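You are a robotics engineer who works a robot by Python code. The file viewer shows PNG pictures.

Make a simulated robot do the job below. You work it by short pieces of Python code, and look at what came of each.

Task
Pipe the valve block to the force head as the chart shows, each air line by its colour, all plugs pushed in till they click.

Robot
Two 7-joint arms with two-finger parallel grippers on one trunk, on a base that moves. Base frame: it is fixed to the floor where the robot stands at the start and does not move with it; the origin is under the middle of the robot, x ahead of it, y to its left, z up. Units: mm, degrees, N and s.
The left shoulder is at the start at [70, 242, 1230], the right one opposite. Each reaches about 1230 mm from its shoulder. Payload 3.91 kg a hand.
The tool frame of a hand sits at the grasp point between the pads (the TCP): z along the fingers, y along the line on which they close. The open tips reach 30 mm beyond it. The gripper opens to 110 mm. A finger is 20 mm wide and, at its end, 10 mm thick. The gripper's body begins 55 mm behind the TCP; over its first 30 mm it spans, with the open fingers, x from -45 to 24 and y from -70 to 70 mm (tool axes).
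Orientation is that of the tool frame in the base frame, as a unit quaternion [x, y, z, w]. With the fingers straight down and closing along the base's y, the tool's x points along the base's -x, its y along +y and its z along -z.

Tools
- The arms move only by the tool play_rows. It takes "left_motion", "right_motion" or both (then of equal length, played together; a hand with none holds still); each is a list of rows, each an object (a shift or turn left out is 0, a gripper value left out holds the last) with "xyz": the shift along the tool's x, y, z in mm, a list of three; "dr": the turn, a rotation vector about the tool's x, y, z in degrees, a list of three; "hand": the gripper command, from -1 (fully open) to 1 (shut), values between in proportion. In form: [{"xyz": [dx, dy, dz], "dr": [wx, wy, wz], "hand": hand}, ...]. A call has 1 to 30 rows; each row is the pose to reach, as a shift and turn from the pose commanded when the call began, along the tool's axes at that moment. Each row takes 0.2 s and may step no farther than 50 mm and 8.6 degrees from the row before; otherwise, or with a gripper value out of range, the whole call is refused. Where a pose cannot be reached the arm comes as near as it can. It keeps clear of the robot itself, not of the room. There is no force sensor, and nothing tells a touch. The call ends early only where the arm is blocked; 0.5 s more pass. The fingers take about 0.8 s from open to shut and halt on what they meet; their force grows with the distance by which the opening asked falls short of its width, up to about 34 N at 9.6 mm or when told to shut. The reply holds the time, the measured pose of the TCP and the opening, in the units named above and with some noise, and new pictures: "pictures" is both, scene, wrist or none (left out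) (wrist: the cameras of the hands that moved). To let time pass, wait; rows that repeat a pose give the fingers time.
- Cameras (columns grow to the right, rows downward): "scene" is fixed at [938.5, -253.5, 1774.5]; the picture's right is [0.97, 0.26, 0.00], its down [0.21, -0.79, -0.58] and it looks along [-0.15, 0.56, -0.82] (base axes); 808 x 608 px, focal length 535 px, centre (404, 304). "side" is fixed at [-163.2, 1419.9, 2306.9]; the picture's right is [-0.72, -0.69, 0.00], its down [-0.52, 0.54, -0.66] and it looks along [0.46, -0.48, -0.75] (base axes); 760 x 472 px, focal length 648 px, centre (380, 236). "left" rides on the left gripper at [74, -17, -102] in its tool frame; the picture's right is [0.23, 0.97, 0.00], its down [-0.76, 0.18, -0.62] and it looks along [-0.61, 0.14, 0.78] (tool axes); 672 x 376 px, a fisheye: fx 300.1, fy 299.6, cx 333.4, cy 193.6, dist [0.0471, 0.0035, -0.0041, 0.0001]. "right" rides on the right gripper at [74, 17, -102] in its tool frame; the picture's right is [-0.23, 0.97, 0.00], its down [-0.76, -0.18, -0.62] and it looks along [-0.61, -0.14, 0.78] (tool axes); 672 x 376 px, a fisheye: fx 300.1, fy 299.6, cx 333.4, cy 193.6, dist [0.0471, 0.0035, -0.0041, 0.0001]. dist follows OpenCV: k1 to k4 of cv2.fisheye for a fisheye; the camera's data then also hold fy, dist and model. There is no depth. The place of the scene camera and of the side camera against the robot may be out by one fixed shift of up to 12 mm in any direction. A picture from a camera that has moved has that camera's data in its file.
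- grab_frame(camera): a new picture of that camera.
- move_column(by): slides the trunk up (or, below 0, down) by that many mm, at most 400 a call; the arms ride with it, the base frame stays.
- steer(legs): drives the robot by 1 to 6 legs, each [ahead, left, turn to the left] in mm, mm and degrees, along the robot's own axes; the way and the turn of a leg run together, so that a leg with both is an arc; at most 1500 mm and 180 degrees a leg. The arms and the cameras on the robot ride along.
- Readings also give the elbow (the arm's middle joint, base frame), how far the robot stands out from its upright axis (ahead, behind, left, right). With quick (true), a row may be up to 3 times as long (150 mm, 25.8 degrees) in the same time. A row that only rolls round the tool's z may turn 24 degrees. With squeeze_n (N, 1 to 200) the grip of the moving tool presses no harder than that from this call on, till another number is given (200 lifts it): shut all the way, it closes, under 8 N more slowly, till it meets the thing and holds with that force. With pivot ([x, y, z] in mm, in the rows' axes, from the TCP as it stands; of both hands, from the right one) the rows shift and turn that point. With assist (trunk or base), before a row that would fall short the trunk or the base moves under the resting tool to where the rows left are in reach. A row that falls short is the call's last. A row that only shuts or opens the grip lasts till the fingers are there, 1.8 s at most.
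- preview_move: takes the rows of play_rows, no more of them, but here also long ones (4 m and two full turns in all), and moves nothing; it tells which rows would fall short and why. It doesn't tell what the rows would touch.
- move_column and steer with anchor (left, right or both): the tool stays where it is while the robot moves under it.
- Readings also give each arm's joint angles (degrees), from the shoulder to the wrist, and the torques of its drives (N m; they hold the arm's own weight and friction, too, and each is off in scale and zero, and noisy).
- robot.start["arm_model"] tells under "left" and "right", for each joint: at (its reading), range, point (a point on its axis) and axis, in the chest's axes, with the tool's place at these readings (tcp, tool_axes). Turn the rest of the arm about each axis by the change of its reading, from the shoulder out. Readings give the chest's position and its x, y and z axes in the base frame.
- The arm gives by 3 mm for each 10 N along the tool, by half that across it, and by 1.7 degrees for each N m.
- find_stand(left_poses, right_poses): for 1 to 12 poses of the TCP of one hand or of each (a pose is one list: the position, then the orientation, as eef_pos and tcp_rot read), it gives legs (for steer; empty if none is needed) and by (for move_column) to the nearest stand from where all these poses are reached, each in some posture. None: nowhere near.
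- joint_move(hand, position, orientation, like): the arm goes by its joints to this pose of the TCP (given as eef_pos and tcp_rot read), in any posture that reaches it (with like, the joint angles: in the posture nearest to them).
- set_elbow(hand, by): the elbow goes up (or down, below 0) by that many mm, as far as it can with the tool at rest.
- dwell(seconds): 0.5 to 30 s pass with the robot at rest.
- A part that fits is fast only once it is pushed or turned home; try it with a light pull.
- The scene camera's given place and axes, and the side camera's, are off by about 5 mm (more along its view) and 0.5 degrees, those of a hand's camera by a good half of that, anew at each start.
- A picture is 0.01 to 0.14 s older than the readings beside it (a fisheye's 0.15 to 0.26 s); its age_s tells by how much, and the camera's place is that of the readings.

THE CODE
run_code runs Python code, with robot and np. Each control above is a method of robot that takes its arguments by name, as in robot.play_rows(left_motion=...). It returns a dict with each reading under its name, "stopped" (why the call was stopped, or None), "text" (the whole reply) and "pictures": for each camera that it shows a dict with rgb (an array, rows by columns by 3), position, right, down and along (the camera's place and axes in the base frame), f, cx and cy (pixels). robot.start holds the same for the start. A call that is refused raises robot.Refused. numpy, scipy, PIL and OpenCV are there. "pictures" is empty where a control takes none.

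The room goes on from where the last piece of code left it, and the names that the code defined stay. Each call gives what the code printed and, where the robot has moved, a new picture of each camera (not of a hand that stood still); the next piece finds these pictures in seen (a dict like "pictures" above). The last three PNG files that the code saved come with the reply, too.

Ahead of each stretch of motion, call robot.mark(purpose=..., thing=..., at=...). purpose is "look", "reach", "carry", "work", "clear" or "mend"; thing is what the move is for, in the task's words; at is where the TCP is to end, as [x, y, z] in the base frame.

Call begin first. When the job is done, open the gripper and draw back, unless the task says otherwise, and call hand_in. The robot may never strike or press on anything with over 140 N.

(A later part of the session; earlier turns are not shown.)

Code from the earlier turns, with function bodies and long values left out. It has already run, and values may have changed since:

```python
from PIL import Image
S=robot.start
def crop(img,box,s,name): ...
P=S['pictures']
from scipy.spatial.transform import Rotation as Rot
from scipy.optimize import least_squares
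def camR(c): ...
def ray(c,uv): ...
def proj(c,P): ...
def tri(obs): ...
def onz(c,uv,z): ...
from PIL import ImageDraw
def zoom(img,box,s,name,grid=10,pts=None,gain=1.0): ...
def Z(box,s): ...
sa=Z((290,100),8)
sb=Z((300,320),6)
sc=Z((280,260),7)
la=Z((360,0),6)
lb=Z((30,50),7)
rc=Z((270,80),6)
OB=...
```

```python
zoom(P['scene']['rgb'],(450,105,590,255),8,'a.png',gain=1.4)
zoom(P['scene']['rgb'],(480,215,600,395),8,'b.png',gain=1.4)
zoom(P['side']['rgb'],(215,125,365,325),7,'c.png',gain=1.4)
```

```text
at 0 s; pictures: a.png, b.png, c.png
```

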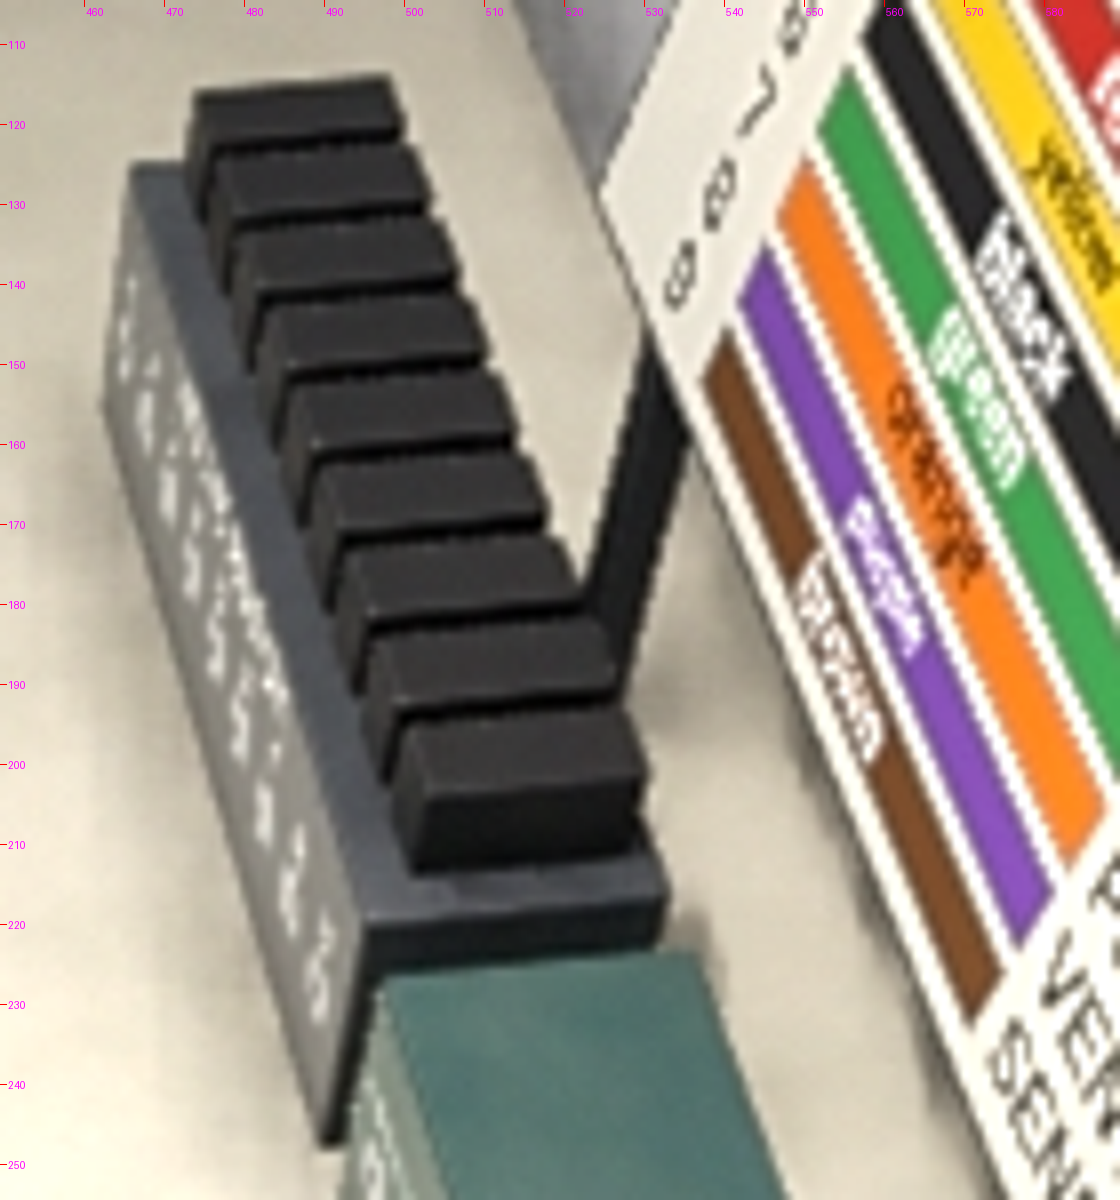

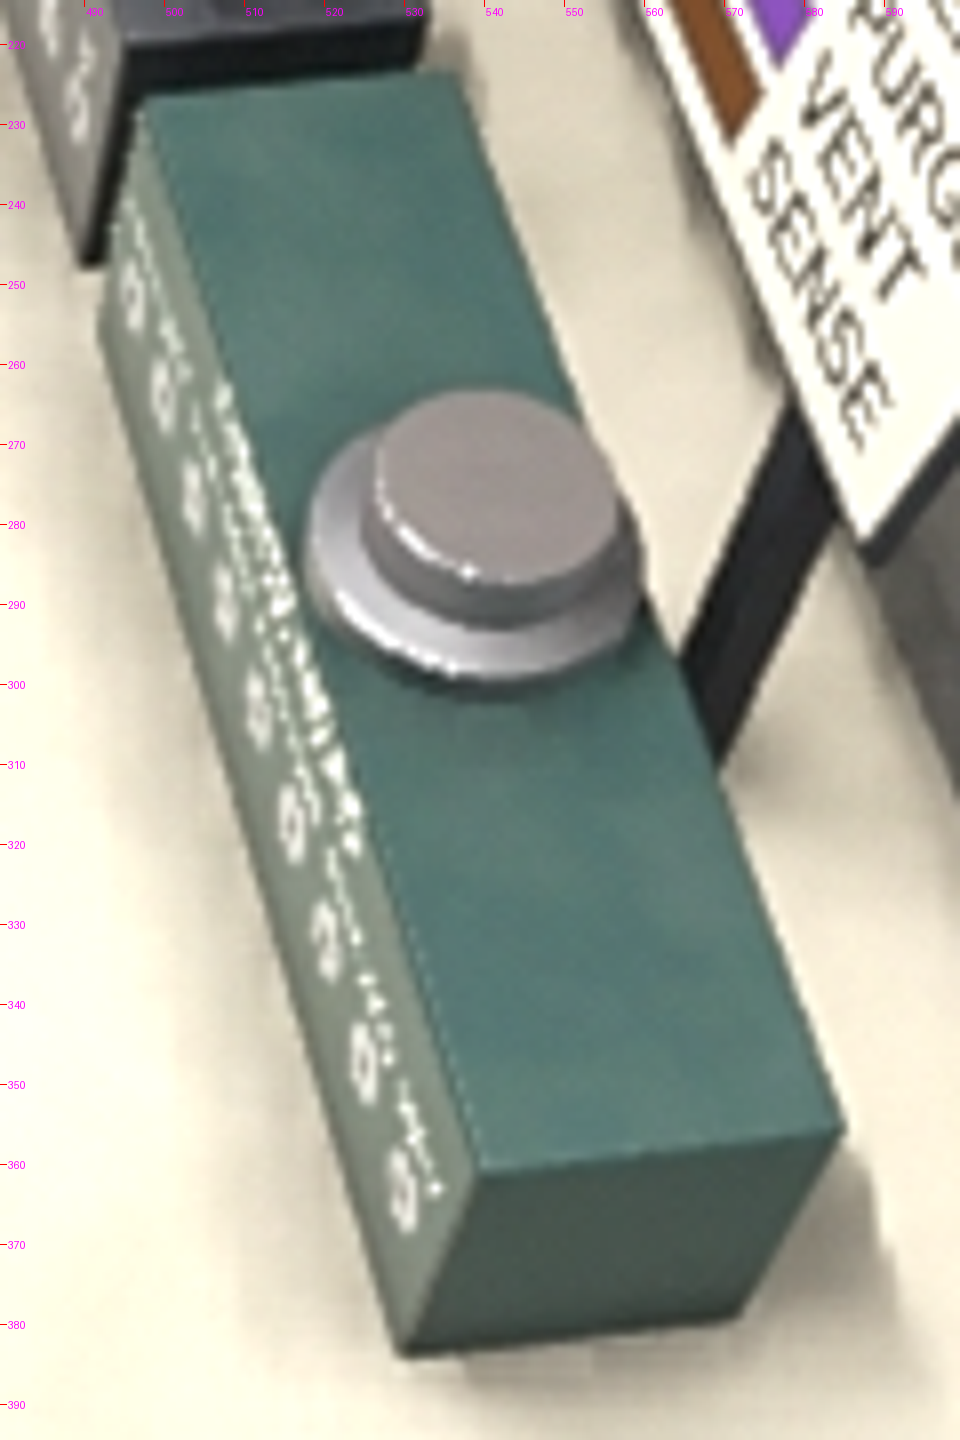

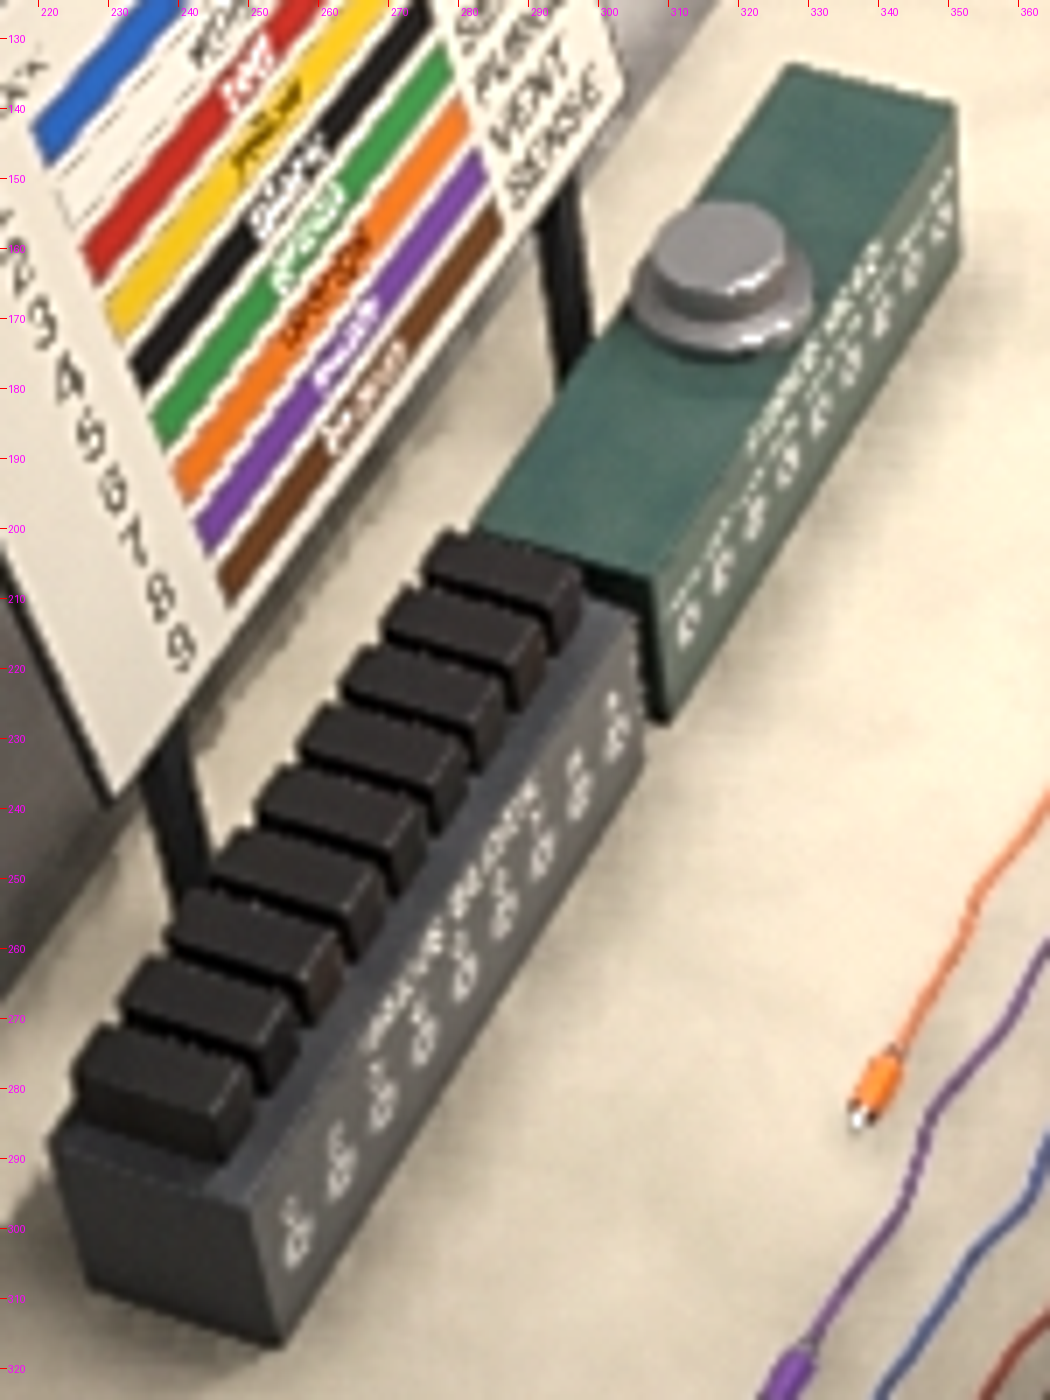

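```python
zoom(P['left']['rgb'],(200,190,460,270),6,'a.png',gain=1.4)
zoom(P['right']['rgb'],(540,120,672,280),8,'b.png',gain=1.4)
```

```text
at 0 s; pictures: a.png, b.png
```

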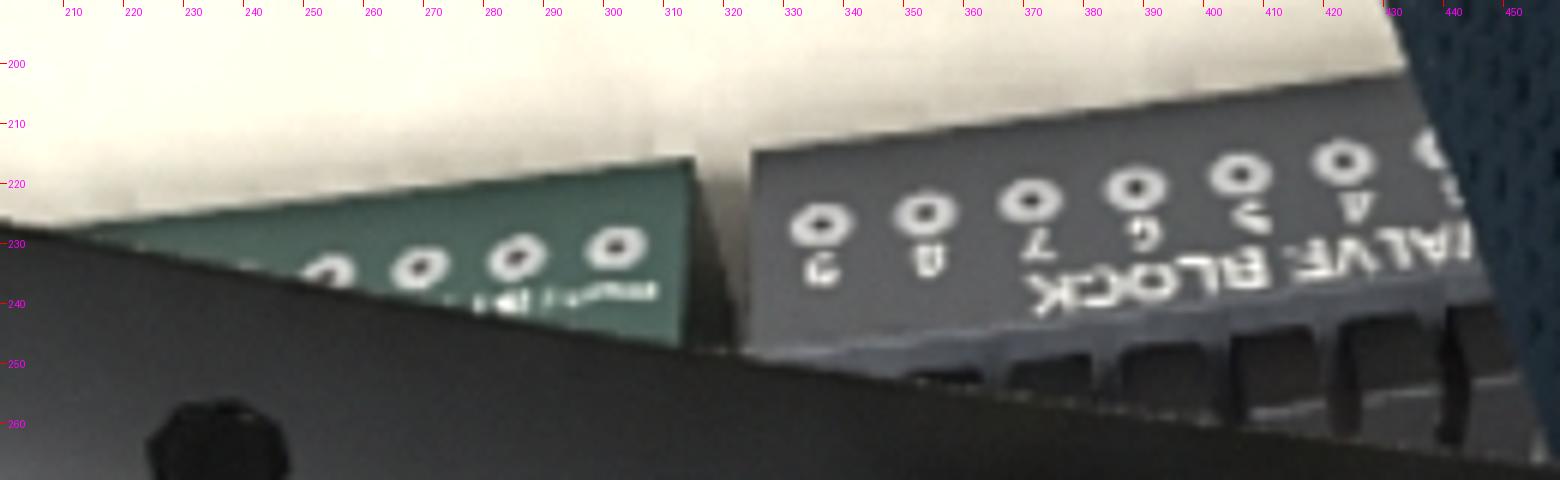

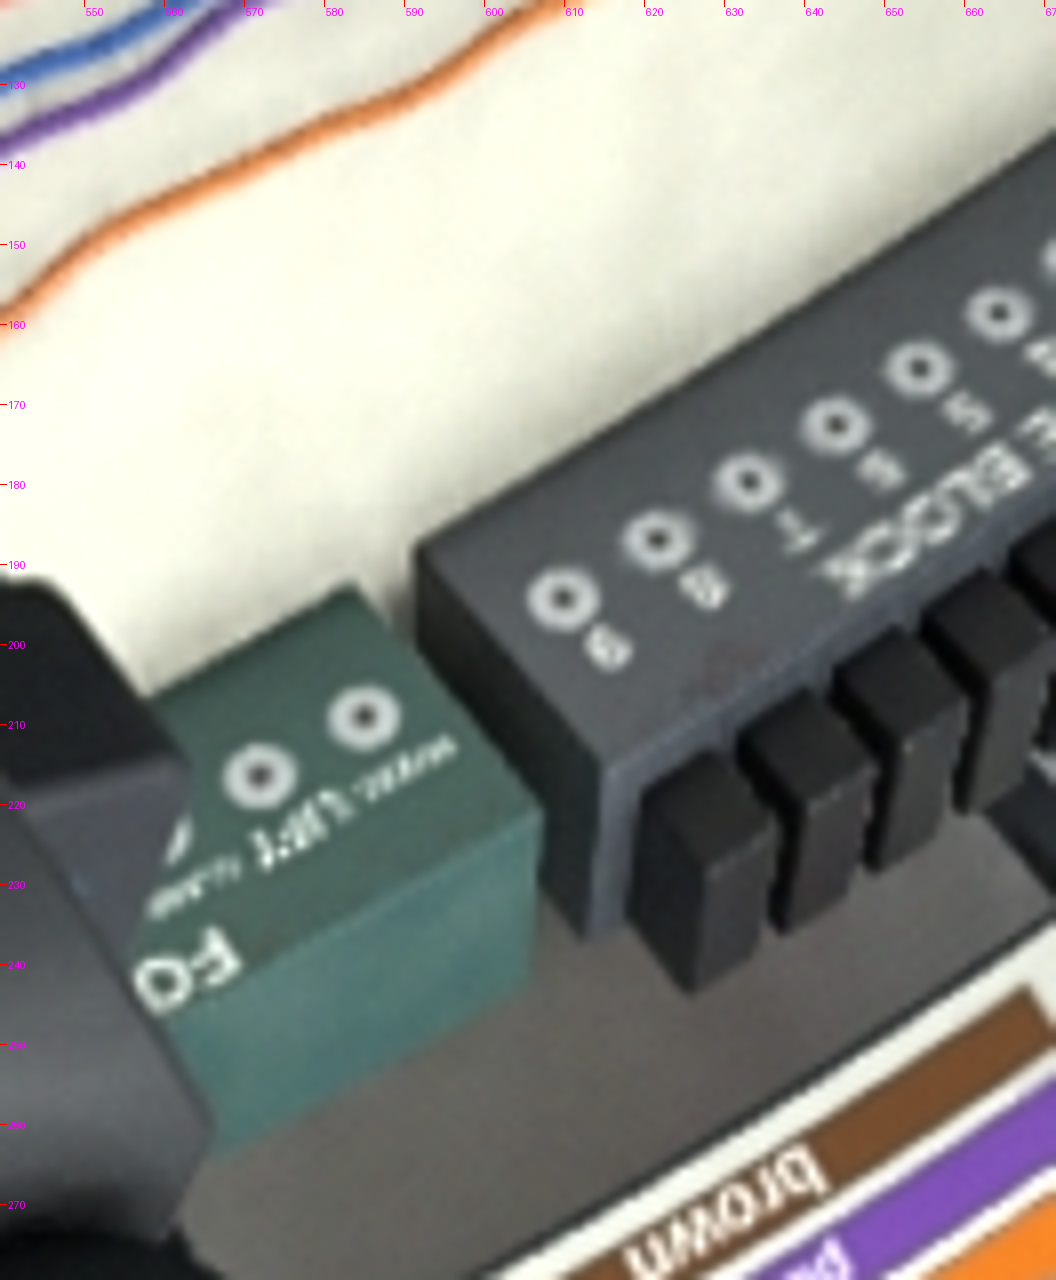

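```python
s1=Z((450,105),8); s2=Z((480,215),8); d1=Z((215,125),7); l1=Z((200,190),6); r1=Z((540,120),8)
OB2={
'v9':dict(scene=s1(319,995),side=d1(614,740),left=l1(821,224),right=r1(563,598)),
'v8':dict(scene=s1(290,905),side=d1(579,798),left=l1(926,213),right=r1(658,539)),
'v7':dict(scene=s1(264,818),side=d1(542,857),left=l1(1031,201),right=r1(749,481)),
'v6':dict(scene=s1(240,733),side=d1(503,918),left=l1(1136,188),right=r1(836,424)),
'v5':dict(scene=s1(214,648),side=d1(463,980),left=l1(1241,174),right=r1(919,368)),
'v4':dict(scene=s1(191,570),side=d1(423,1043),left=l1(1344,161),right=r1(998,313)),
'v3':dict(scene=s1(168,492),side=d1(381,1110)),
'v2':dict(scene=s1(146,420),side=d1(339,1178)),
'v1':dict(scene=s1(125,350),side=d1(296,1246)),
'h1':dict(scene=s2(133,298),side=d1(687,628),left=l1(616,247),right=r1(364,716)),
'h2':dict(scene=s2(162,397),side=d1(722,572),left=l1(517,257),right=r1(260,776)),
'h3':dict(scene=s2(193,497),side=d1(754,519),left=l1(420,267)),
'h4':dict(scene=s2(225,603),side=d1(787,466)),
'h5':dict(scene=s2(258,712),side=d1(819,414)),
'h6':dict(scene=s2(292,825),side=d1(851,365)),
'h7':dict(scene=s2(326,943),side=d1(881,316)),
'h8':dict(scene=s2(364,1064),side=d1(911,269)),
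'h9':dict(scene=s2(402,1191),side=d1(940,221)),
'vb_r':dict(scene=s1(324,1147),side=d1(645,765),left=l1(751,150),right=r1(417,546)),
'vt_r':dict(scene=s1(364,922),side=d1(632,612),right=r1(604,765)),
'vt_l':dict(scene=s1(131,163),side=d1(243,1205)),
'vb_l':dict(scene=s1(103,410),side=d1(279,1349)),
'hb_l':dict(scene=s2(96,335),side=d1(667,726),left=l1(694,156),right=r1(351,581)),
'ht_l':dict(scene=s2(139,98),side=d1(651,577),right=r1(542,812)),
'ht_r':dict(scene=s2(479,1174),side=d1(956,104)),
'hb_r':dict(scene=s2(400,1360),side=d1(961,265)),
'ht_rb':dict(scene=s2(847,1130),side=d1(790,62)),
}
ALL={**OB,**OB2}; ALL={k:v for k,v in ALL.items() if len(v)>1}
names=list(ALL); cams=['scene','side','left','right']
def adj(c,x):
    c=dict(c); R=Rot.from_rotvec(np.radians(x[3:6])).as_matrix()
    c['position']=np.array(c['position'])+x[:3]
    for a in('right','down','along'): c[a]=R@np.array(c[a])
    return c
X0=np.array([tri([(P[c],uv) for c,uv in ALL[k].items()])[0] for k in names])
def res(x):
    r=[];C={}
    for i,c in enumerate(cams):
        xx=x[6*i:6*i+6];C[c]=adj(P[c],xx)
        sp,sr=(8,.5) if i<2 else (2.5,.35)
        r+=list(xx[:3]/sp)+list(xx[3:]/sr)
    X=x[24:].reshape(-1,3)
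    for k,p in zip(names,X):
        for c,uv in ALL[k].items(): r+=list((proj(C[c],p)-uv)/.4)
    return np.array(r)
sol=least_squares(res,np.r_[np.zeros(24),X0.ravel()],loss='soft_l1')
print(sol.x[:24].reshape(4,6), np.sqrt(np.mean(sol.fun**2)))
C0={c:adj(P[c],sol.x[6*i:6*i+6]) for i,c in enumerate(cams)}
W=dict(zip(names,sol.x[24:].reshape(-1,3)))
for k in names: print(k,W[k])
```

```text
[[ 1.46 -9.88 -5.92 -0.08 -0.07  0.14]
 [-1.86  0.13 -1.64 -0.11  0.14 -0.18]
 [-0.13  0.04 -0.22 -0.1   0.03  0.19]
 [ 0.17  0.57  0.9   0.14 -0.07 -0.18]] 0.35435723385911927
yelL [379.07 863.44 811.54]
grnL [426.37 943.78 811.65]
redL [498.76 926.03 812.06]
bluL [506.7  999.64 812.22]
brnL [541.7  744.44 811.05]
purL [631.89 788.01 811.75]
orgL [712.35 660.7  810.15]
whtL [506.47 642.46 811.91]
blkL [436.82 648.59 811.07]
yelR [661.65 172.14 810.07]
grnR [711.94 254.87 810.77]
redR [784.8  237.44 809.91]
brnR [822.36  53.94 808.41]
purR [883.95  86.66 807.73]
orgR [994.48 -29.91 807.  ]
whtR [790.28 -45.92 809.15]
blkR [721.35 -40.41 808.16]
v9 [911.14 624.28 843.91]
v8 [896.78 657.49 844.6 ]
v7 [882.91 690.74 844.94]
v6 [869.3  724.28 845.  ]
v5 [855.14 757.75 845.49]
v4 [841.5  790.95 845.62]
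v3 [827.22 825.33 846.41]
v2 [813.55 858.64 845.81]
v1 [800.11 891.56 845.65]
h1 [937.85 557.36 844.62]
h2 [951.49 523.82 844.75]
h3 [965.38 490.63 844.73]
h4 [979.26 456.95 844.75]
h5 [993.08 423.36 845.1 ]
h6 [1006.73  390.11  844.82]
h7 [1020.36  356.69  844.63]
h8 [1034.31  323.7   844.39]
h9 [1048.12  290.09  844.68]
vb_r [920.73 602.08 802.41]
vt_r [919.88 600.58 898.79]
vt_l [792.51 913.51 901.58]
vb_l [793.13 912.56 803.04]
hb_l [929.69 580.64 800.87]
ht_l [928.48 580.04 900.1 ]
ht_r [1058.43  267.2   897.89]
hb_r [1058.78  269.8   797.45]
ht_rb [1139.56  300.75  897.94]
at 0 s; pictures: none, as the robot has not moved
```

```python
pp=np.array([W[f'v{i}'] for i in range(1,10)]+[W[f'h{i}'] for i in range(1,10)])
O=pp.mean(0); _,_,vt=np.linalg.svd(pp[:,:2]-O[:2]); vdir=vt[0]*np.sign(vt[0][1]); TH=np.degrees(np.arctan2(-vdir[0],vdir[1]))
O[2]=0; RT=Rot.from_euler('z',TH,degrees=True).as_matrix()
T=lambda p:(np.array(p)-O)@RT
B=lambda p:np.array(p,float)@RT.T+O
print(O,TH)
W['bluR']=onz(C0['scene'],OB['bluR']['scene'],810)
for k in W: print(k,T(W[k]))
for nm,a,b in [('sol9 front top',s1(428,800),d1(583,572)),('sol1 back top',s1(388,75),d1(72,1080)),('sol1 front top',s1(196,93),d1(214,1112)),('disc top',s2(497,486),d1(718,243)),('disc low',s2(476,548),d1(721,290)),
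   ('chart bl',s1(598,192),d1(112,797)),('chart br',s2(862,540),d1(625,90)),('chart tr',(684,154),(278,52)),('chart tl',(581,-1),(191,152))]:
    p,e=tri([(C0['scene'],a),(C0['side'],b)]);print(nm,T(p),e)
for uv in [(302,586),(686,530),(505,87),(293,103)]: print('table',T(onz(C0['scene'],uv,802)))
print('robot',T([0,0,0]))
```

```text
[924.12 590.76   0.  ] 22.402522426442204
yelL [-399.99  459.83  811.54]
grnL [-325.65  516.08  811.65]
redL [-265.48  472.08  812.06]
bluL [-230.1   537.1   812.22]
brnL [-295.    287.82  811.05]
purL [-195.01  293.73  811.75]
orgL [-169.14  145.37  810.15]
whtL [-366.43  206.97  811.91]
blkL [-428.49  239.18  811.07]
yelR [-402.2  -287.    810.07]
grnR [-324.18 -229.68  810.77]
redR [-263.46 -273.56  809.91]
brnR [-298.67 -457.53  808.41]
purR [-229.26 -450.74  807.73]
orgR [-171.5  -600.65  807.  ]
whtR [-366.39 -537.62  809.15]
blkR [-428.02 -506.26  808.16]
v9 [  0.77  35.94 843.91]
v8 [  0.15  72.11 844.6 ]
v7 [  0.   108.14 844.94]
v6 [  0.19 144.33 845.  ]
v5 [ -0.14 180.67 845.49]
v4 [ -0.09 216.56 845.62]
v3 [ -0.19 253.79 846.41]
v2 [ -0.14 289.8  845.81]
v1 [ -0.02 325.36 845.65]
h1 [ -0.03 -36.11 844.62]
h2 [ -0.21 -72.32 844.75]
h3 [  -0.02 -108.3   844.73]
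h4 [  -0.03 -144.73  844.75]
h5 [  -0.05 -181.05  845.1 ]
h6 [  -0.1  -216.99  844.82]
h7 [  -0.24 -253.08  844.63]
h8 [   0.09 -288.9   844.39]
h9 [   0.05 -325.24  844.68]
vb_r [  1.18  11.75 802.41]
vt_r [ -0.18  10.69 898.79]
vt_l [  1.32 348.55 901.58]
vb_l [  1.53 347.44 803.04]
hb_l [  1.29 -11.48 800.87]
ht_l [ -0.05 -11.57 900.1 ]
ht_r [   0.86 -350.33  897.89]
hb_r [   2.17 -348.06  797.45]
ht_rb [  88.65 -350.23  897.94]
bluR [-239.89 -209.51  810.  ]
sol9 front top [ 14.89  22.89 931.55] [1.7, 1.7]
sol1 back top [ 77.29 338.57 933.36] [2.1, 2.1]
sol1 front top [ 15.81 334.67 936.22] [0.3, 0.3]
disc top [  45.02 -181.88  935.12] [0.2, 0.2]
disc low [  45.43 -180.62  907.88] [0.3, 0.3]
chart bl [112.96 231.21 966.7 ] [0.0, 0.0]
chart br [ 112.6  -231.2   965.36] [0.3, 0.3]
chart tr [ 168.63 -234.3  1262.09] [1.0, 1.0]
chart tl [ 168.33  228.42 1259.88] [1.0, 1.0]
table [-456.84 -651.96  802.  ]
table [ 193.23 -651.3   802.  ]
table [193.51 647.93 802.  ]
table [-455.99  649.56  802.  ]
robot [-1079.53  -193.98     0.  ]
at 0 s; pictures: none, as the robot has not moved
```

```python
AM=S['arm_model']
def fk(h,q):
    m=AM[h]; R=np.eye(3); t=np.zeros(3); pts=[]
    for i in range(7):
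        p=np.array(m['point'][i]);a=np.array(m['axis'][i]);a=a/np.linalg.norm(a)
        pts.append(R@p+t)
        Ri=Rot.from_rotvec(a*np.radians(q[i]-m['at'][i])).as_matrix()
        t=R@(p-Ri@p)+t; R=R@Ri
    return R@np.array(m['tcp'])+t, R@np.array(m['tool_axes']).T, pts
# tool orientation in table axes: yaw = heading of the plug (0 = into the blocks), tilt = lean back
def Rtool(yaw,tilt):
    R0=np.array([[-1,0,0],[0,1,0],[0,0,-1.]])
    return Rot.from_euler('z',yaw,degrees=True).as_matrix()@Rot.from_euler('y',-tilt,degrees=True).as_matrix()@R0
print(Rtool(0,15))
def ik(h,p,R,q0,wq=.02):
    rg=np.array(AM[h]['range']);mid=rg.mean(1);hw=(rg[:,1]-rg[:,0])/2
    def f(q):
        a,b,_=fk(h,q)
        return np.r_[a-p,np.degrees(Rot.from_matrix(b@R.T).as_rotvec())*3,(q-q0)*wq,((q-mid)/hw)**5*2]
    s=least_squares(f,np.clip(q0,rg[:,0]+.1,rg[:,1]-.1),bounds=(rg[:,0],rg[:,1]))
    return s.x,np.linalg.norm(s.fun[:6]),fk(h,s.x)[2][3]
for U,H in [(-850,1230),(-850,1330),(-900,1330),(-800,1400)]:
  print('stand',U,H)
  ch=np.array([U+8,0,H])
  for h,tg in [('left',[('orgL',90),('bluL',90),('blkL',90),('yelL',90),('v1',0),('v9',0)]),('right',[('orgR',-90),('bluR',-90),('blkR',-90),('yelR',-90),('h1',0),('h9',0)])]:
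    q0=np.array(AM[h]['at'])
    for k,y in tg:
        q,e,el=ik(h,T(W[k])+[0,0,25]-ch,Rtool(y,15),q0)
        print(h,k,q.round(0),round(e,1),(el+ch).round(0))
```

```text
[[-0.97  0.    0.26]
 [ 0.    1.    0.  ]
 [-0.26  0.   -0.97]]
stand -850 1230
left orgL [  57.   38.  -74.  109.   59. -107.  156.] 0.1 [-396.  542. 1003.]
left bluL [ 26.  69. -38. 112.  57. -96. 124.] 0.0 [-663.  737. 1057.]
left blkL [  36.   56.  -65.  141.   52. -112.  166.] 0.1 [-574.  667.  975.]
left yelL [  5.  79. -30. 135.  55. -92. 141.] 0.0 [-739.  766. 1117.]
left v1 [ 48.  45. -49.  95.  54. -88.  37.] 0.0 [-462.  599.  985.]
left v9 [ 57.  24. -63.  91.  48. -92.  56.] 0.0 [-345.  432.  977.]
right orgR [  71.   74.  -91.  102. -113.   81.  -57.] 0.0 [-603. -755. 1167.]
right bluR [  77.   47. -101.  120. -111.   92.  -14.] 0.0 [-398. -620. 1140.]
right blkR [  63.   90.  -95.  136. -123.   81.  -37.] 0.0 [-750. -788. 1209.]
right yelR [  70.   63. -101.  139. -120.   94.  -10.] 0.0 [-520. -711. 1129.]
right h1 [  80.   28.  -96.   91. -113.   74. -112.] 0.0 [-293. -464. 1144.]
right h9 [  78.   51.  -92.   95. -110.   69. -132.] 0.0 [-422. -645. 1152.]
stand -850 1330
left orgL [  44.   34.  -65.  104.   46. -106.  149.] 0.0 [-445.  514. 1010.]
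left bluL [ 17.  63. -34. 107.  48. -92. 121.] 0.0 [-674.  709. 1087.]
left blkL [  17.   50.  -54.  134.   36. -110.  155.] 0.1 [-653.  637.  989.]
left yelL [ -7.  67. -23. 128.  43. -93. 134.] 0.0 [-775.  731. 1108.]
left v1 [ 41.  42. -48.  90.  48. -82.  34.] 0.0 [-481.  578. 1036.]
left v9 [ 50.  22. -61.  86.  41. -87.  52.] 0.0 [-377.  412. 1016.]
right orgR [  64.   70.  -92.   96. -116.   73.  -56.] 0.0 [-582. -741. 1231.]
right bluR [  67.   45. -100.  114. -120.   88.  -16.] 0.0 [-408. -606. 1171.]
right blkR [  55.   84.  -97.  129. -131.   74.  -33.] 0.0 [-710. -782. 1273.]
right yelR [  59.   60. -100.  132. -130.   90.  -11.] 0.0 [-527. -698. 1170.]
right h1 [  75.   26.  -99.   86. -117.   68. -112.] 0.0 [-297. -448. 1194.]
right h9 [  73.   49.  -96.   90. -114.   62. -131.] 0.0 [-414. -628. 1214.]
stand -900 1330
left orgL [  46.   32.  -65.   97.   46. -105.  145.] 0.0 [-473.  494. 1016.]
left bluL [ 23.  59. -37. 101.  47. -93. 118.] 0.0 [-685.  691. 1074.]
left blkL [  23.   49.  -56.  129.   39. -109.  153.] 0.1 [-666.  630.  997.]
left yelL [  3.  65. -30. 123.  44. -94. 133.] 0.0 [-784.  722. 1094.]
left v1 [ 45.  38. -49.  82.  48. -81.  31.] 0.0 [-496.  550. 1042.]
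left v9 [ 52.  19. -60.  78.  41. -85.  47.] 0.0 [-407.  384. 1029.]
right orgR [  65.   65.  -92.   89. -115.   74.  -59.] 0.0 [-595. -722. 1221.]
right bluR [  69.   43.  -99.  108. -118.   87.  -20.] 0.0 [-442. -591. 1175.]
right blkR [  57.   81.  -96.  124. -128.   75.  -36.] 0.0 [-730. -775. 1259.]
right yelR [  61.   58.  -99.  127. -127.   89.  -15.] 0.0 [-557. -688. 1175.]
right h1 [  75.   23.  -98.   78. -115.   67. -118.] 0.0 [-336. -421. 1195.]
right h9 [  73.   44.  -95.   82. -111.   61. -136.] 0.0 [-437. -599. 1211.]
stand -800 1400
left orgL [  32.   32.  -59.  105.   35. -106.  146.] 0.0 [-463.  501. 1012.]
left bluL [  5.  60. -27. 107.  42. -88. 120.] 0.0 [-674.  697. 1121.]
left blkL [  -2.   44.  -43.  132.   21. -109.  145.] 0.1 [-716.  599.  999.]
left yelL [-22.  57. -13. 127.  31. -92. 128.] 0.0 [-807.  688. 1110.]
left v1 [ 34.  43. -47.  93.  44. -78.  36.] 0.0 [-477.  585. 1074.]
left v9 [ 42.  23. -61.  89.  35. -85.  53.] 0.0 [-371.  419. 1041.]
right orgR [  58.   70.  -93.   97. -120.   68.  -52.] 0.0 [-549. -744. 1283.]
right bluR [  60.   46. -100.  114. -127.   86.  -13.] 0.0 [-383. -607. 1193.]
right blkR [  47.   83. -100.  127. -140.   68.  -28.] 0.0 [-659. -779. 1323.]
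right yelR [  50.   60. -101.  130. -139.   87.   -9.] 0.0 [-500. -694. 1199.]
right h1 [  70.   26. -101.   89. -123.   66. -107.] 0.0 [-261. -454. 1228.]
right h9 [  68.   50.  -98.   93. -119.   57. -126.] 0.0 [-383. -637. 1257.]
at 0 s; pictures: none, as the robot has not moved
```

```python
tgt=B([-880,0,0]); x0,y0,h0=S['robot x, y, heading']
th=np.radians(TH-h0); d=Rot.from_euler('z',-h0,degrees=True).apply(tgt-[x0,y0,0])[:2]
V=np.array([[np.sin(th),-(1-np.cos(th))],[1-np.cos(th),np.sin(th)]])/th
al=np.linalg.solve(V,d); print(tgt,al)
robot.mark(purpose='reach',thing='the air lines (stand square to the table)',at=B([-340,80,1132]).tolist())
r=robot.steer(legs=[[float(al[0]),float(al[1]),float(np.degrees(th))]])
print(r['text'])
r=robot.move_column(by=120,anchor='both')
print(r['text'])
```

```text
[110.54 255.38   0.  ] [156.63 230.28]
t: 2.8
left_eef_pos: [424.8, 960.9, 1182.1]
left_tcp_rot: [-0.195, 0.981, -0.001, -0.001]
left_grip_width: 110.1
left_joint angles: [39.0, 79.1, -15.4, 120.6, 94.7, -114.8, 36.7]
left_joint torques: [30.41, 43.29, 12.55, -5.42, -0.16, 0.45, -0.23]
left_elbow: [-30.6, 1029.6, 1166.0]
right_eef_pos: [576.8, 530.1, 1131.7]
right_tcp_rot: [-0.195, 0.981, -0.002, 0.0]
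right_grip_width: 110.3
right_joint angles: [88.4, 22.0, -76.6, 122.7, -84.7, 101.6, -79.0]
right_joint torques: [41.2, -0.98, 17.08, 1.32, 0.04, -0.01, 0.25]
right_elbow: [806.9, 94.6, 1223.9]
trunk travel left (down, up): [-675.0, 265.0]
robot x, y, heading: [112.0, 250.3, 22.1]
stands out: [667.0, 270.0, 868.0, 487.0]
chest position: [116.5, 260.7, 1229.7]
chest axes: [[0.9242, 0.3818, -0.0081], [-0.3818, 0.9242, -0.0042], [0.0059, 0.0069, 1.0]]
t: 5.3
left_eef_pos: [425.0, 961.9, 1180.6]
left_tcp_rot: [-0.194, 0.981, -0.001, -0.002]
left_grip_width: 110.1
left_joint angles: [23.1, 85.6, -17.2, 123.0, 89.6, -97.1, 34.5]
left_joint torques: [27.98, 52.34, 12.88, -4.36, -0.06, 0.56, -0.25]
left_elbow: [-73.3, 1020.9, 1316.2]
right_eef_pos: [577.2, 531.2, 1131.7]
right_tcp_rot: [-0.195, 0.981, -0.002, 0.0]
right_grip_width: 110.3
right_joint angles: [81.0, 23.1, -84.1, 123.6, -96.0, 96.5, -80.2]
right_joint torques: [41.85, -0.14, 16.58, 1.92, 0.0, 0.25, 0.2]
right_elbow: [800.3, 83.4, 1273.0]
trunk travel left (down, up): [-795.0, 145.0]
robot x, y, heading: [112.0, 250.1, 22.1]
stands out: [663.0, 270.0, 873.0, 490.0]
chest position: [117.8, 261.0, 1349.5]
chest axes: [[0.9243, 0.3817, -0.0078], [-0.3817, 0.9243, -0.004], [0.0057, 0.0067, 1.0]]
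at 5 s; pictures: scene, right, left, side
```

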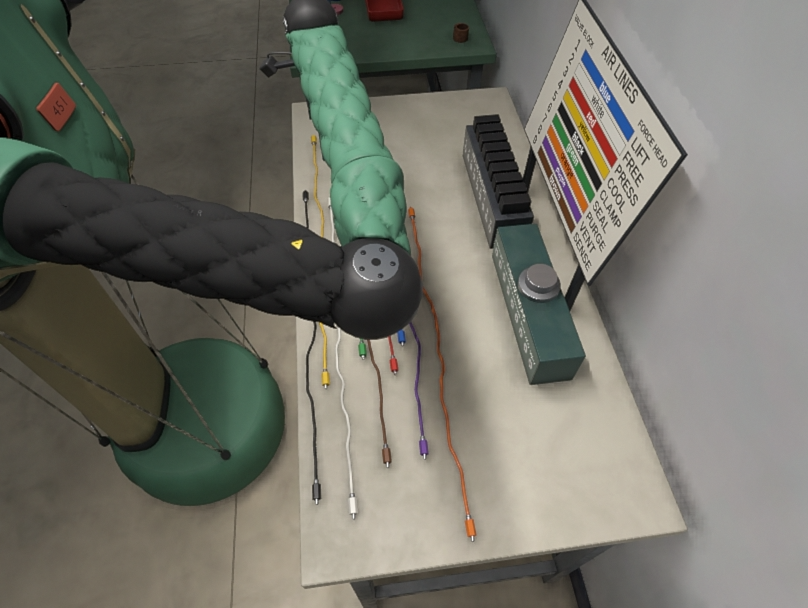

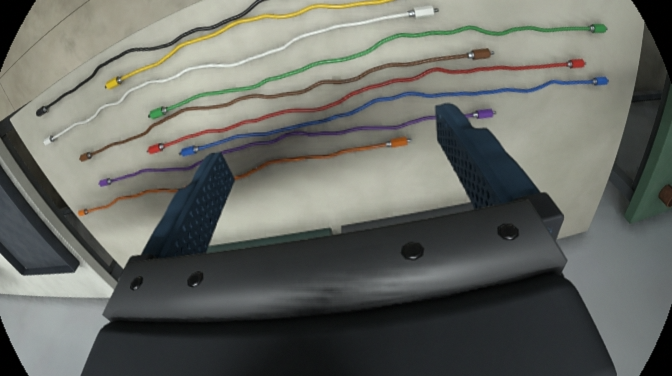

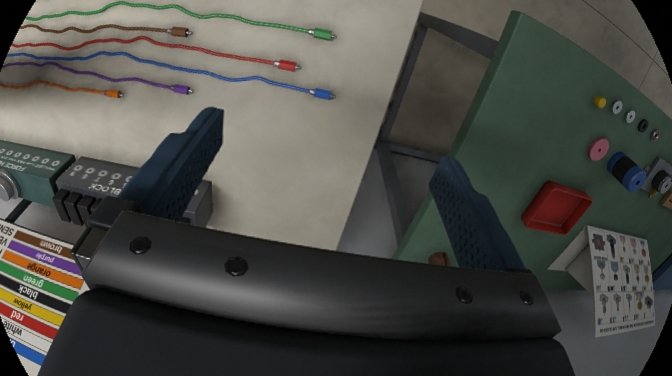

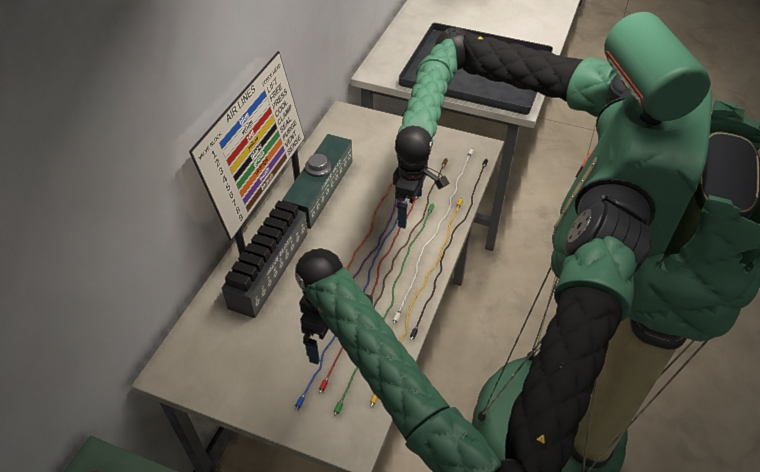

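```python
g=robot.grab_frame(camera='right'); print(g.keys()); print(g['text'])
for i in range(5):
    g=robot.grab_frame(camera='right'); print(g.get('right_eef_pos'),g.get('right_tcp_rot'),g['pictures']['right']['position'],g['pictures']['right']['along'].tolist())
for h in('left','right'):
    c=seen[h]
    zoom(c['rgb'],(0,0,672,376),2,h+'.png',grid=50,pts=proj(c,np.array(list(W.values()))))
```

```text
dict_keys(['stopped', 'text', 'taken', 'pictures'])
taken
None None [ 502.   519.1 1233.5] [0.6132, 0.097, -0.7839]
None None [ 502.   519.1 1233.5] [0.6132, 0.097, -0.7839]
None None [ 502.   519.1 1233.5] [0.6132, 0.097, -0.7839]
None None [ 502.   519.1 1233.5] [0.6132, 0.097, -0.7839]
None None [ 502.   519.1 1233.5] [0.6132, 0.097, -0.7839]
at 5 s; pictures: left.png, right.png
```

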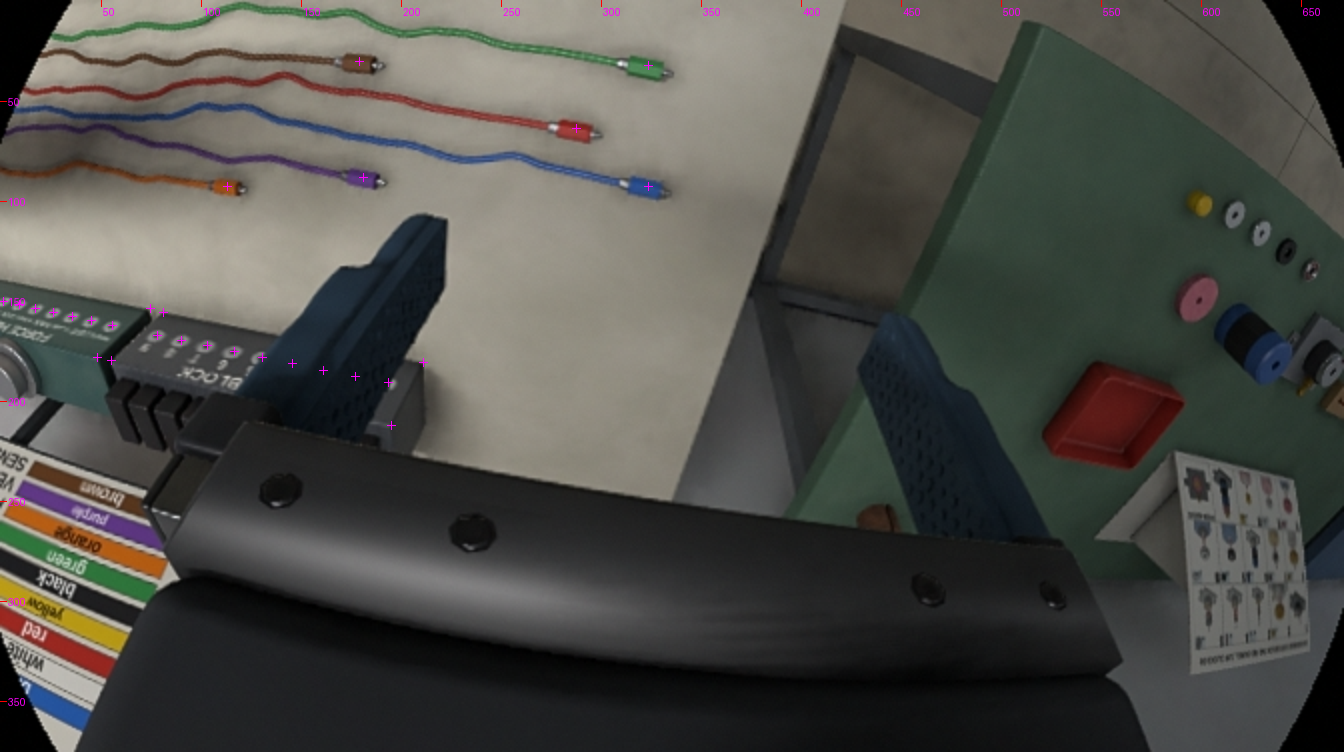

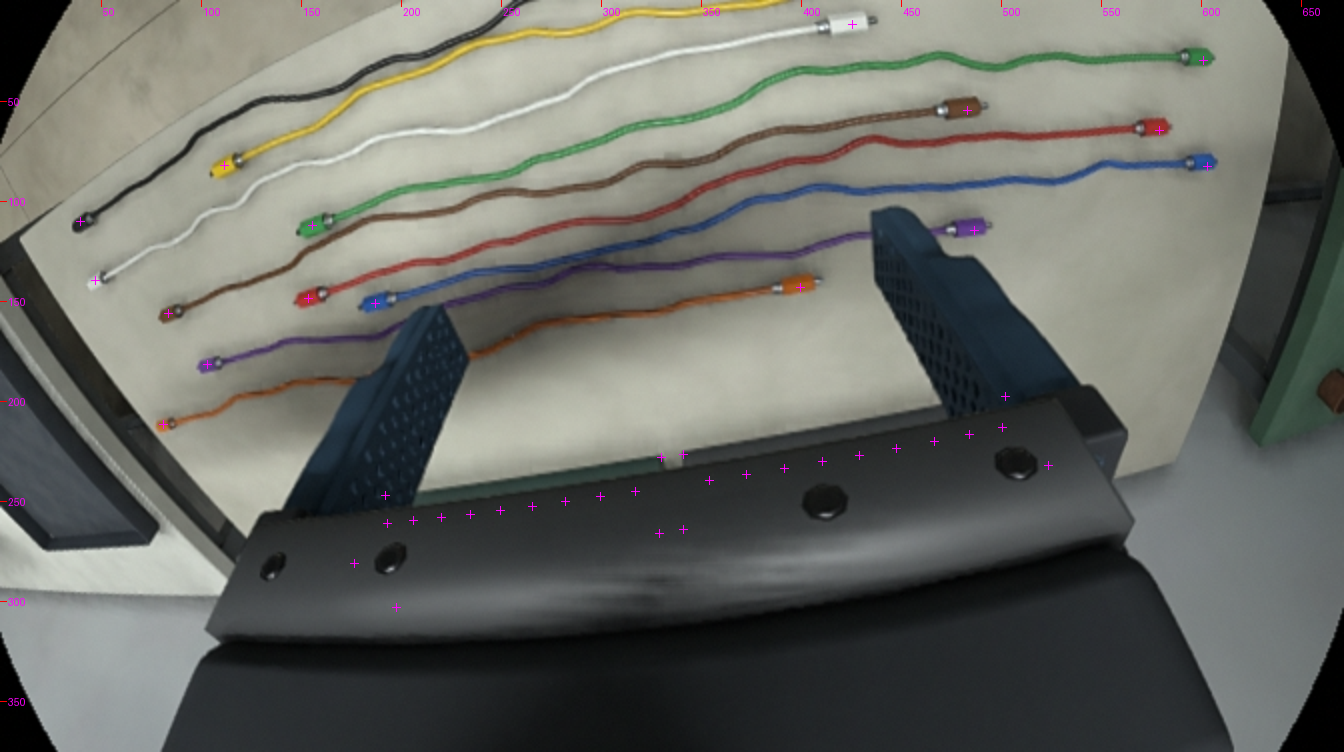

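```python
from scipy.interpolate import PchipInterpolator
HS=('left','right')
def meas(r,h): return T(r[h+'_eef_pos']), RT.T@Rot.from_quat(r[h+'_tcp_rot']).as_matrix()
def camT(c):
    c=dict(c); c['position']=T(c['position'])
    for a in('right','down','along'): c[a]=RT.T@np.array(c[a])
    return c
def ypr(R):
    R0=np.array([[-1,0,0],[0,1,0],[0,0,-1.]])
    y,p,ro=Rot.from_matrix(R@R0).as_euler('ZYX',degrees=True); return np.array([y,-p,ro])
def Rof(a):
    R0=np.array([[-1,0,0],[0,1,0],[0,0,-1.]])
    return Rot.from_euler('ZYX',[a[0],-a[1],a[2]],degrees=True).as_matrix()@R0
def g2h(w): return float(np.clip(1-2*w/110.,-1,1))
# state = [u,v,z,yaw,tilt,roll,opening]
CMD={}
for h in HS:
    p,R=meas(r,h); CMD[h]=np.r_[p,ypr(R),110.]; print(h,CMD[h])
    for rr,pic in ((S,P[h]),(r,seen[h])):
        p,R=meas(rr,h); c=camT(pic); print('  cam in tool',R.T@(c['position']-p),(camR(c)@R).round(4).tolist())
def mkpath(h,wps,vmax=42.,wmax=7.6):
    K=np.array([CMD[h]]+[np.array(w,float) for w in wps])
    d=np.diff(K,axis=0)
    seg=np.maximum(np.maximum(np.linalg.norm(d[:,:3],axis=1)/vmax,np.linalg.norm(d[:,3:6],axis=1)/wmax),1e-3)
    s=np.r_[0,np.cumsum(seg)]
    f=PchipInterpolator(s,K,axis=0) if len(K)>2 else (lambda t:K[0]+np.outer(t/s[-1],K[1]-K[0]))
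    Q=f(np.linspace(0,s[-1],400)); d=np.diff(Q,axis=0)
    c=np.r_[0,np.cumsum(np.maximum(np.maximum(np.linalg.norm(d[:,:3],axis=1)/vmax,np.linalg.norm(d[:,3:6],axis=1)/wmax),1e-7))]
    return Q,c
def ease(n,ramp=2.0):
    t=np.arange(n)+.5; v=np.minimum(1,np.minimum(t,n-t)/ramp); return np.cumsum(v)/v.sum(), v.sum()
def plan(wl=None,wr=None,vmax=42.,wmax=7.6,nmin=2,ramp=2.0):
    ps={h:mkpath(h,w,vmax,wmax) for h,w in zip(HS,(wl,wr)) if w is not None}
    L=max(c[-1] for Q,c in ps.values()); n=nmin
    while ease(n,ramp)[1]<L: n+=1
    e=ease(n,ramp)[0]
    return {h:np.array([np.interp(e*c[-1],c,Q[:,j]) for j in range(7)]).T for h,(Q,c) in ps.items()}
def torows(h,Q):
    p0=CMD[h][:3];R0=Rof(CMD[h][3:6])
    return [dict(xyz=(R0.T@(q[:3]-p0)).tolist(),dr=np.degrees(Rot.from_matrix(R0.T@Rof(q[3:6])).as_rotvec()).tolist(),hand=g2h(q[6])) for q in Q]
LOG=[];LAST={}
def play(pl,**kw):
    global r
    n=len(next(iter(pl.values())))
    for i in range(0,n,30):
        r=robot.play_rows(**{h+'_motion':torows(h,Q[i:i+30]) for h,Q in pl.items()},**kw)
        for h,Q in pl.items(): CMD[h]=Q[i:i+30][-1].copy()
        LOG.append(r)
        if r['stopped']: print('STOPPED',r['stopped'],r['text']); break
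    for h in pl:
        p,R=meas(r,h); m=np.r_[p,ypr(R),r[h+'_grip_width']]
        print(h,'t',r['t'],'n',n,'meas',m,'err',(m-CMD[h])[:6],'q',np.round(r[h+'_joint angles']))
    return r
def preview(pl):
    x=robot.preview_move(**{h+'_motion':torows(h,Q[-30:] if len(Q)<=30 else Q[np.linspace(0,len(Q)-1,30).round().astype(int)]) for h,Q in pl.items()}); print(x['text'])
def mark(purpose,thing,st): robot.mark(purpose=purpose,thing=thing,at=B(st[:3]).round(1).tolist())
VIEWS=[]
def snap(h,n=4):
    fr=[robot.grab_frame(camera=h)['pictures'][h] for _ in range(n)]
    c=camT(fr[-1]); c['rgb']=np.mean([f['rgb'] for f in fr],axis=0).round().astype(np.uint8); c['hand']=h
    if h in HS: c['cmd']=CMD[h].copy(); c['meas']=meas(r,h); c['grip']=r[h+'_grip_width']
    c['id']=len(VIEWS); VIEWS.append(c); return c
for h in HS: snap(h)
wl=[[-195,260,955,12,18,0,110]]; wr=[[-185,-175,950,-8,18,0,110]]
pl=plan(wl,wr); preview(pl)
```

```text
left [-320.01  533.35 1180.6    -0.03   -0.25   -0.07  110.  ]
  cam in tool [  73.07  -19.15 -102.75] [[0.229, 0.9734, -0.0009], [-0.7617, 0.1786, -0.6229], [-0.6062, 0.1433, 0.7823]]
  cam in tool [  72.93  -18.08 -102.27] [[0.2287, 0.9735, 0.0004], [-0.7611, 0.1791, -0.6234], [-0.6069, 0.1422, 0.7819]]
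right [-343.44   77.15 1131.7     0.08   -0.04   -0.22  110.  ]
  cam in tool [  73.34   16.75 -101.89] [[-0.2246, 0.9745, -0.0004], [-0.7614, -0.1757, -0.624], [-0.6082, -0.1398, 0.7814]]
  cam in tool [  74.19   17.18 -101.81] [[-0.2281, 0.9736, 0.0003], [-0.7634, -0.1787, -0.6208], [-0.6043, -0.1418, 0.784]]
every row is in reach
at 5 s; pictures: scene, side
```

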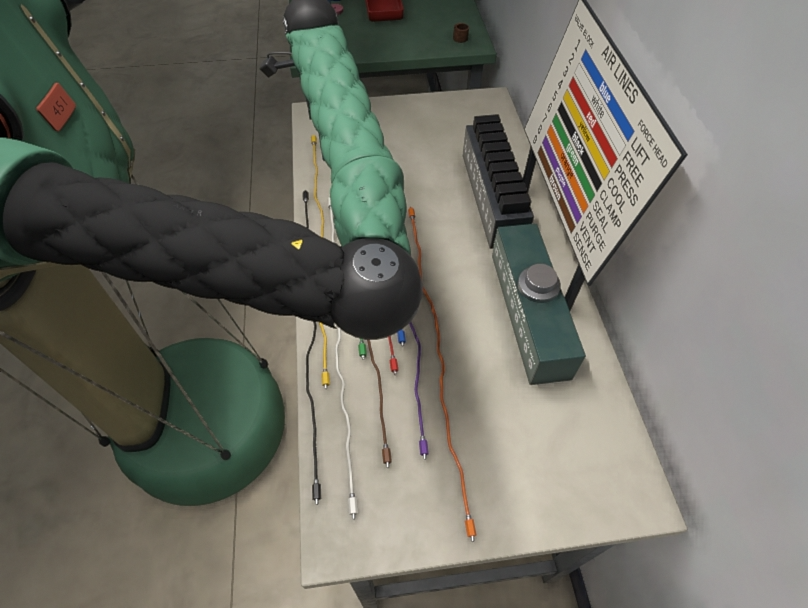

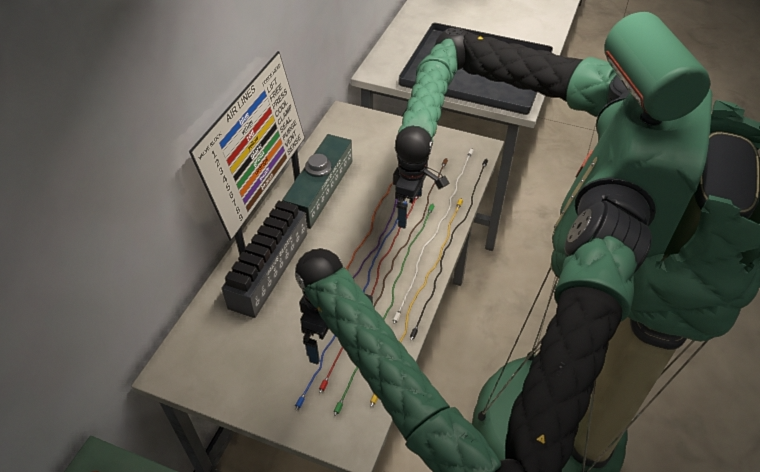

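```python
mark('reach','orange air line (reading the port labels on the way)',np.array(wr[0]))
play(pl)
vl=snap('left',8); vr=snap('right',8)
def up(c,box,s,name,**k):
    im=zoom(c['rgb'],box,s,None,grid=0,**k).rotate(180); im.save(name)
up(vr,(150,120,520,260),4,'a.png',gain=1.3); up(vl,(150,120,520,260),4,'b.png',gain=1.3)
```

```text
left t 8.6 n 11 meas [-196.18  260.68  959.7    11.73   17.98    0.14  110.1 ] err [-1.18  0.68  4.7  -0.27 -0.02  0.14] q [ 31.  46. -41. 120.  40. -98.  60.]
right t 8.6 n 11 meas [-187.26 -175.54  950.2    -8.09   17.97   -0.05  110.3 ] err [-2.26 -0.54  0.2  -0.09 -0.03 -0.05] q [  72.   48.  -93.  118. -127.   78.  -97.]
at 9 s; pictures: scene, right, left, side, a.png, b.png
```

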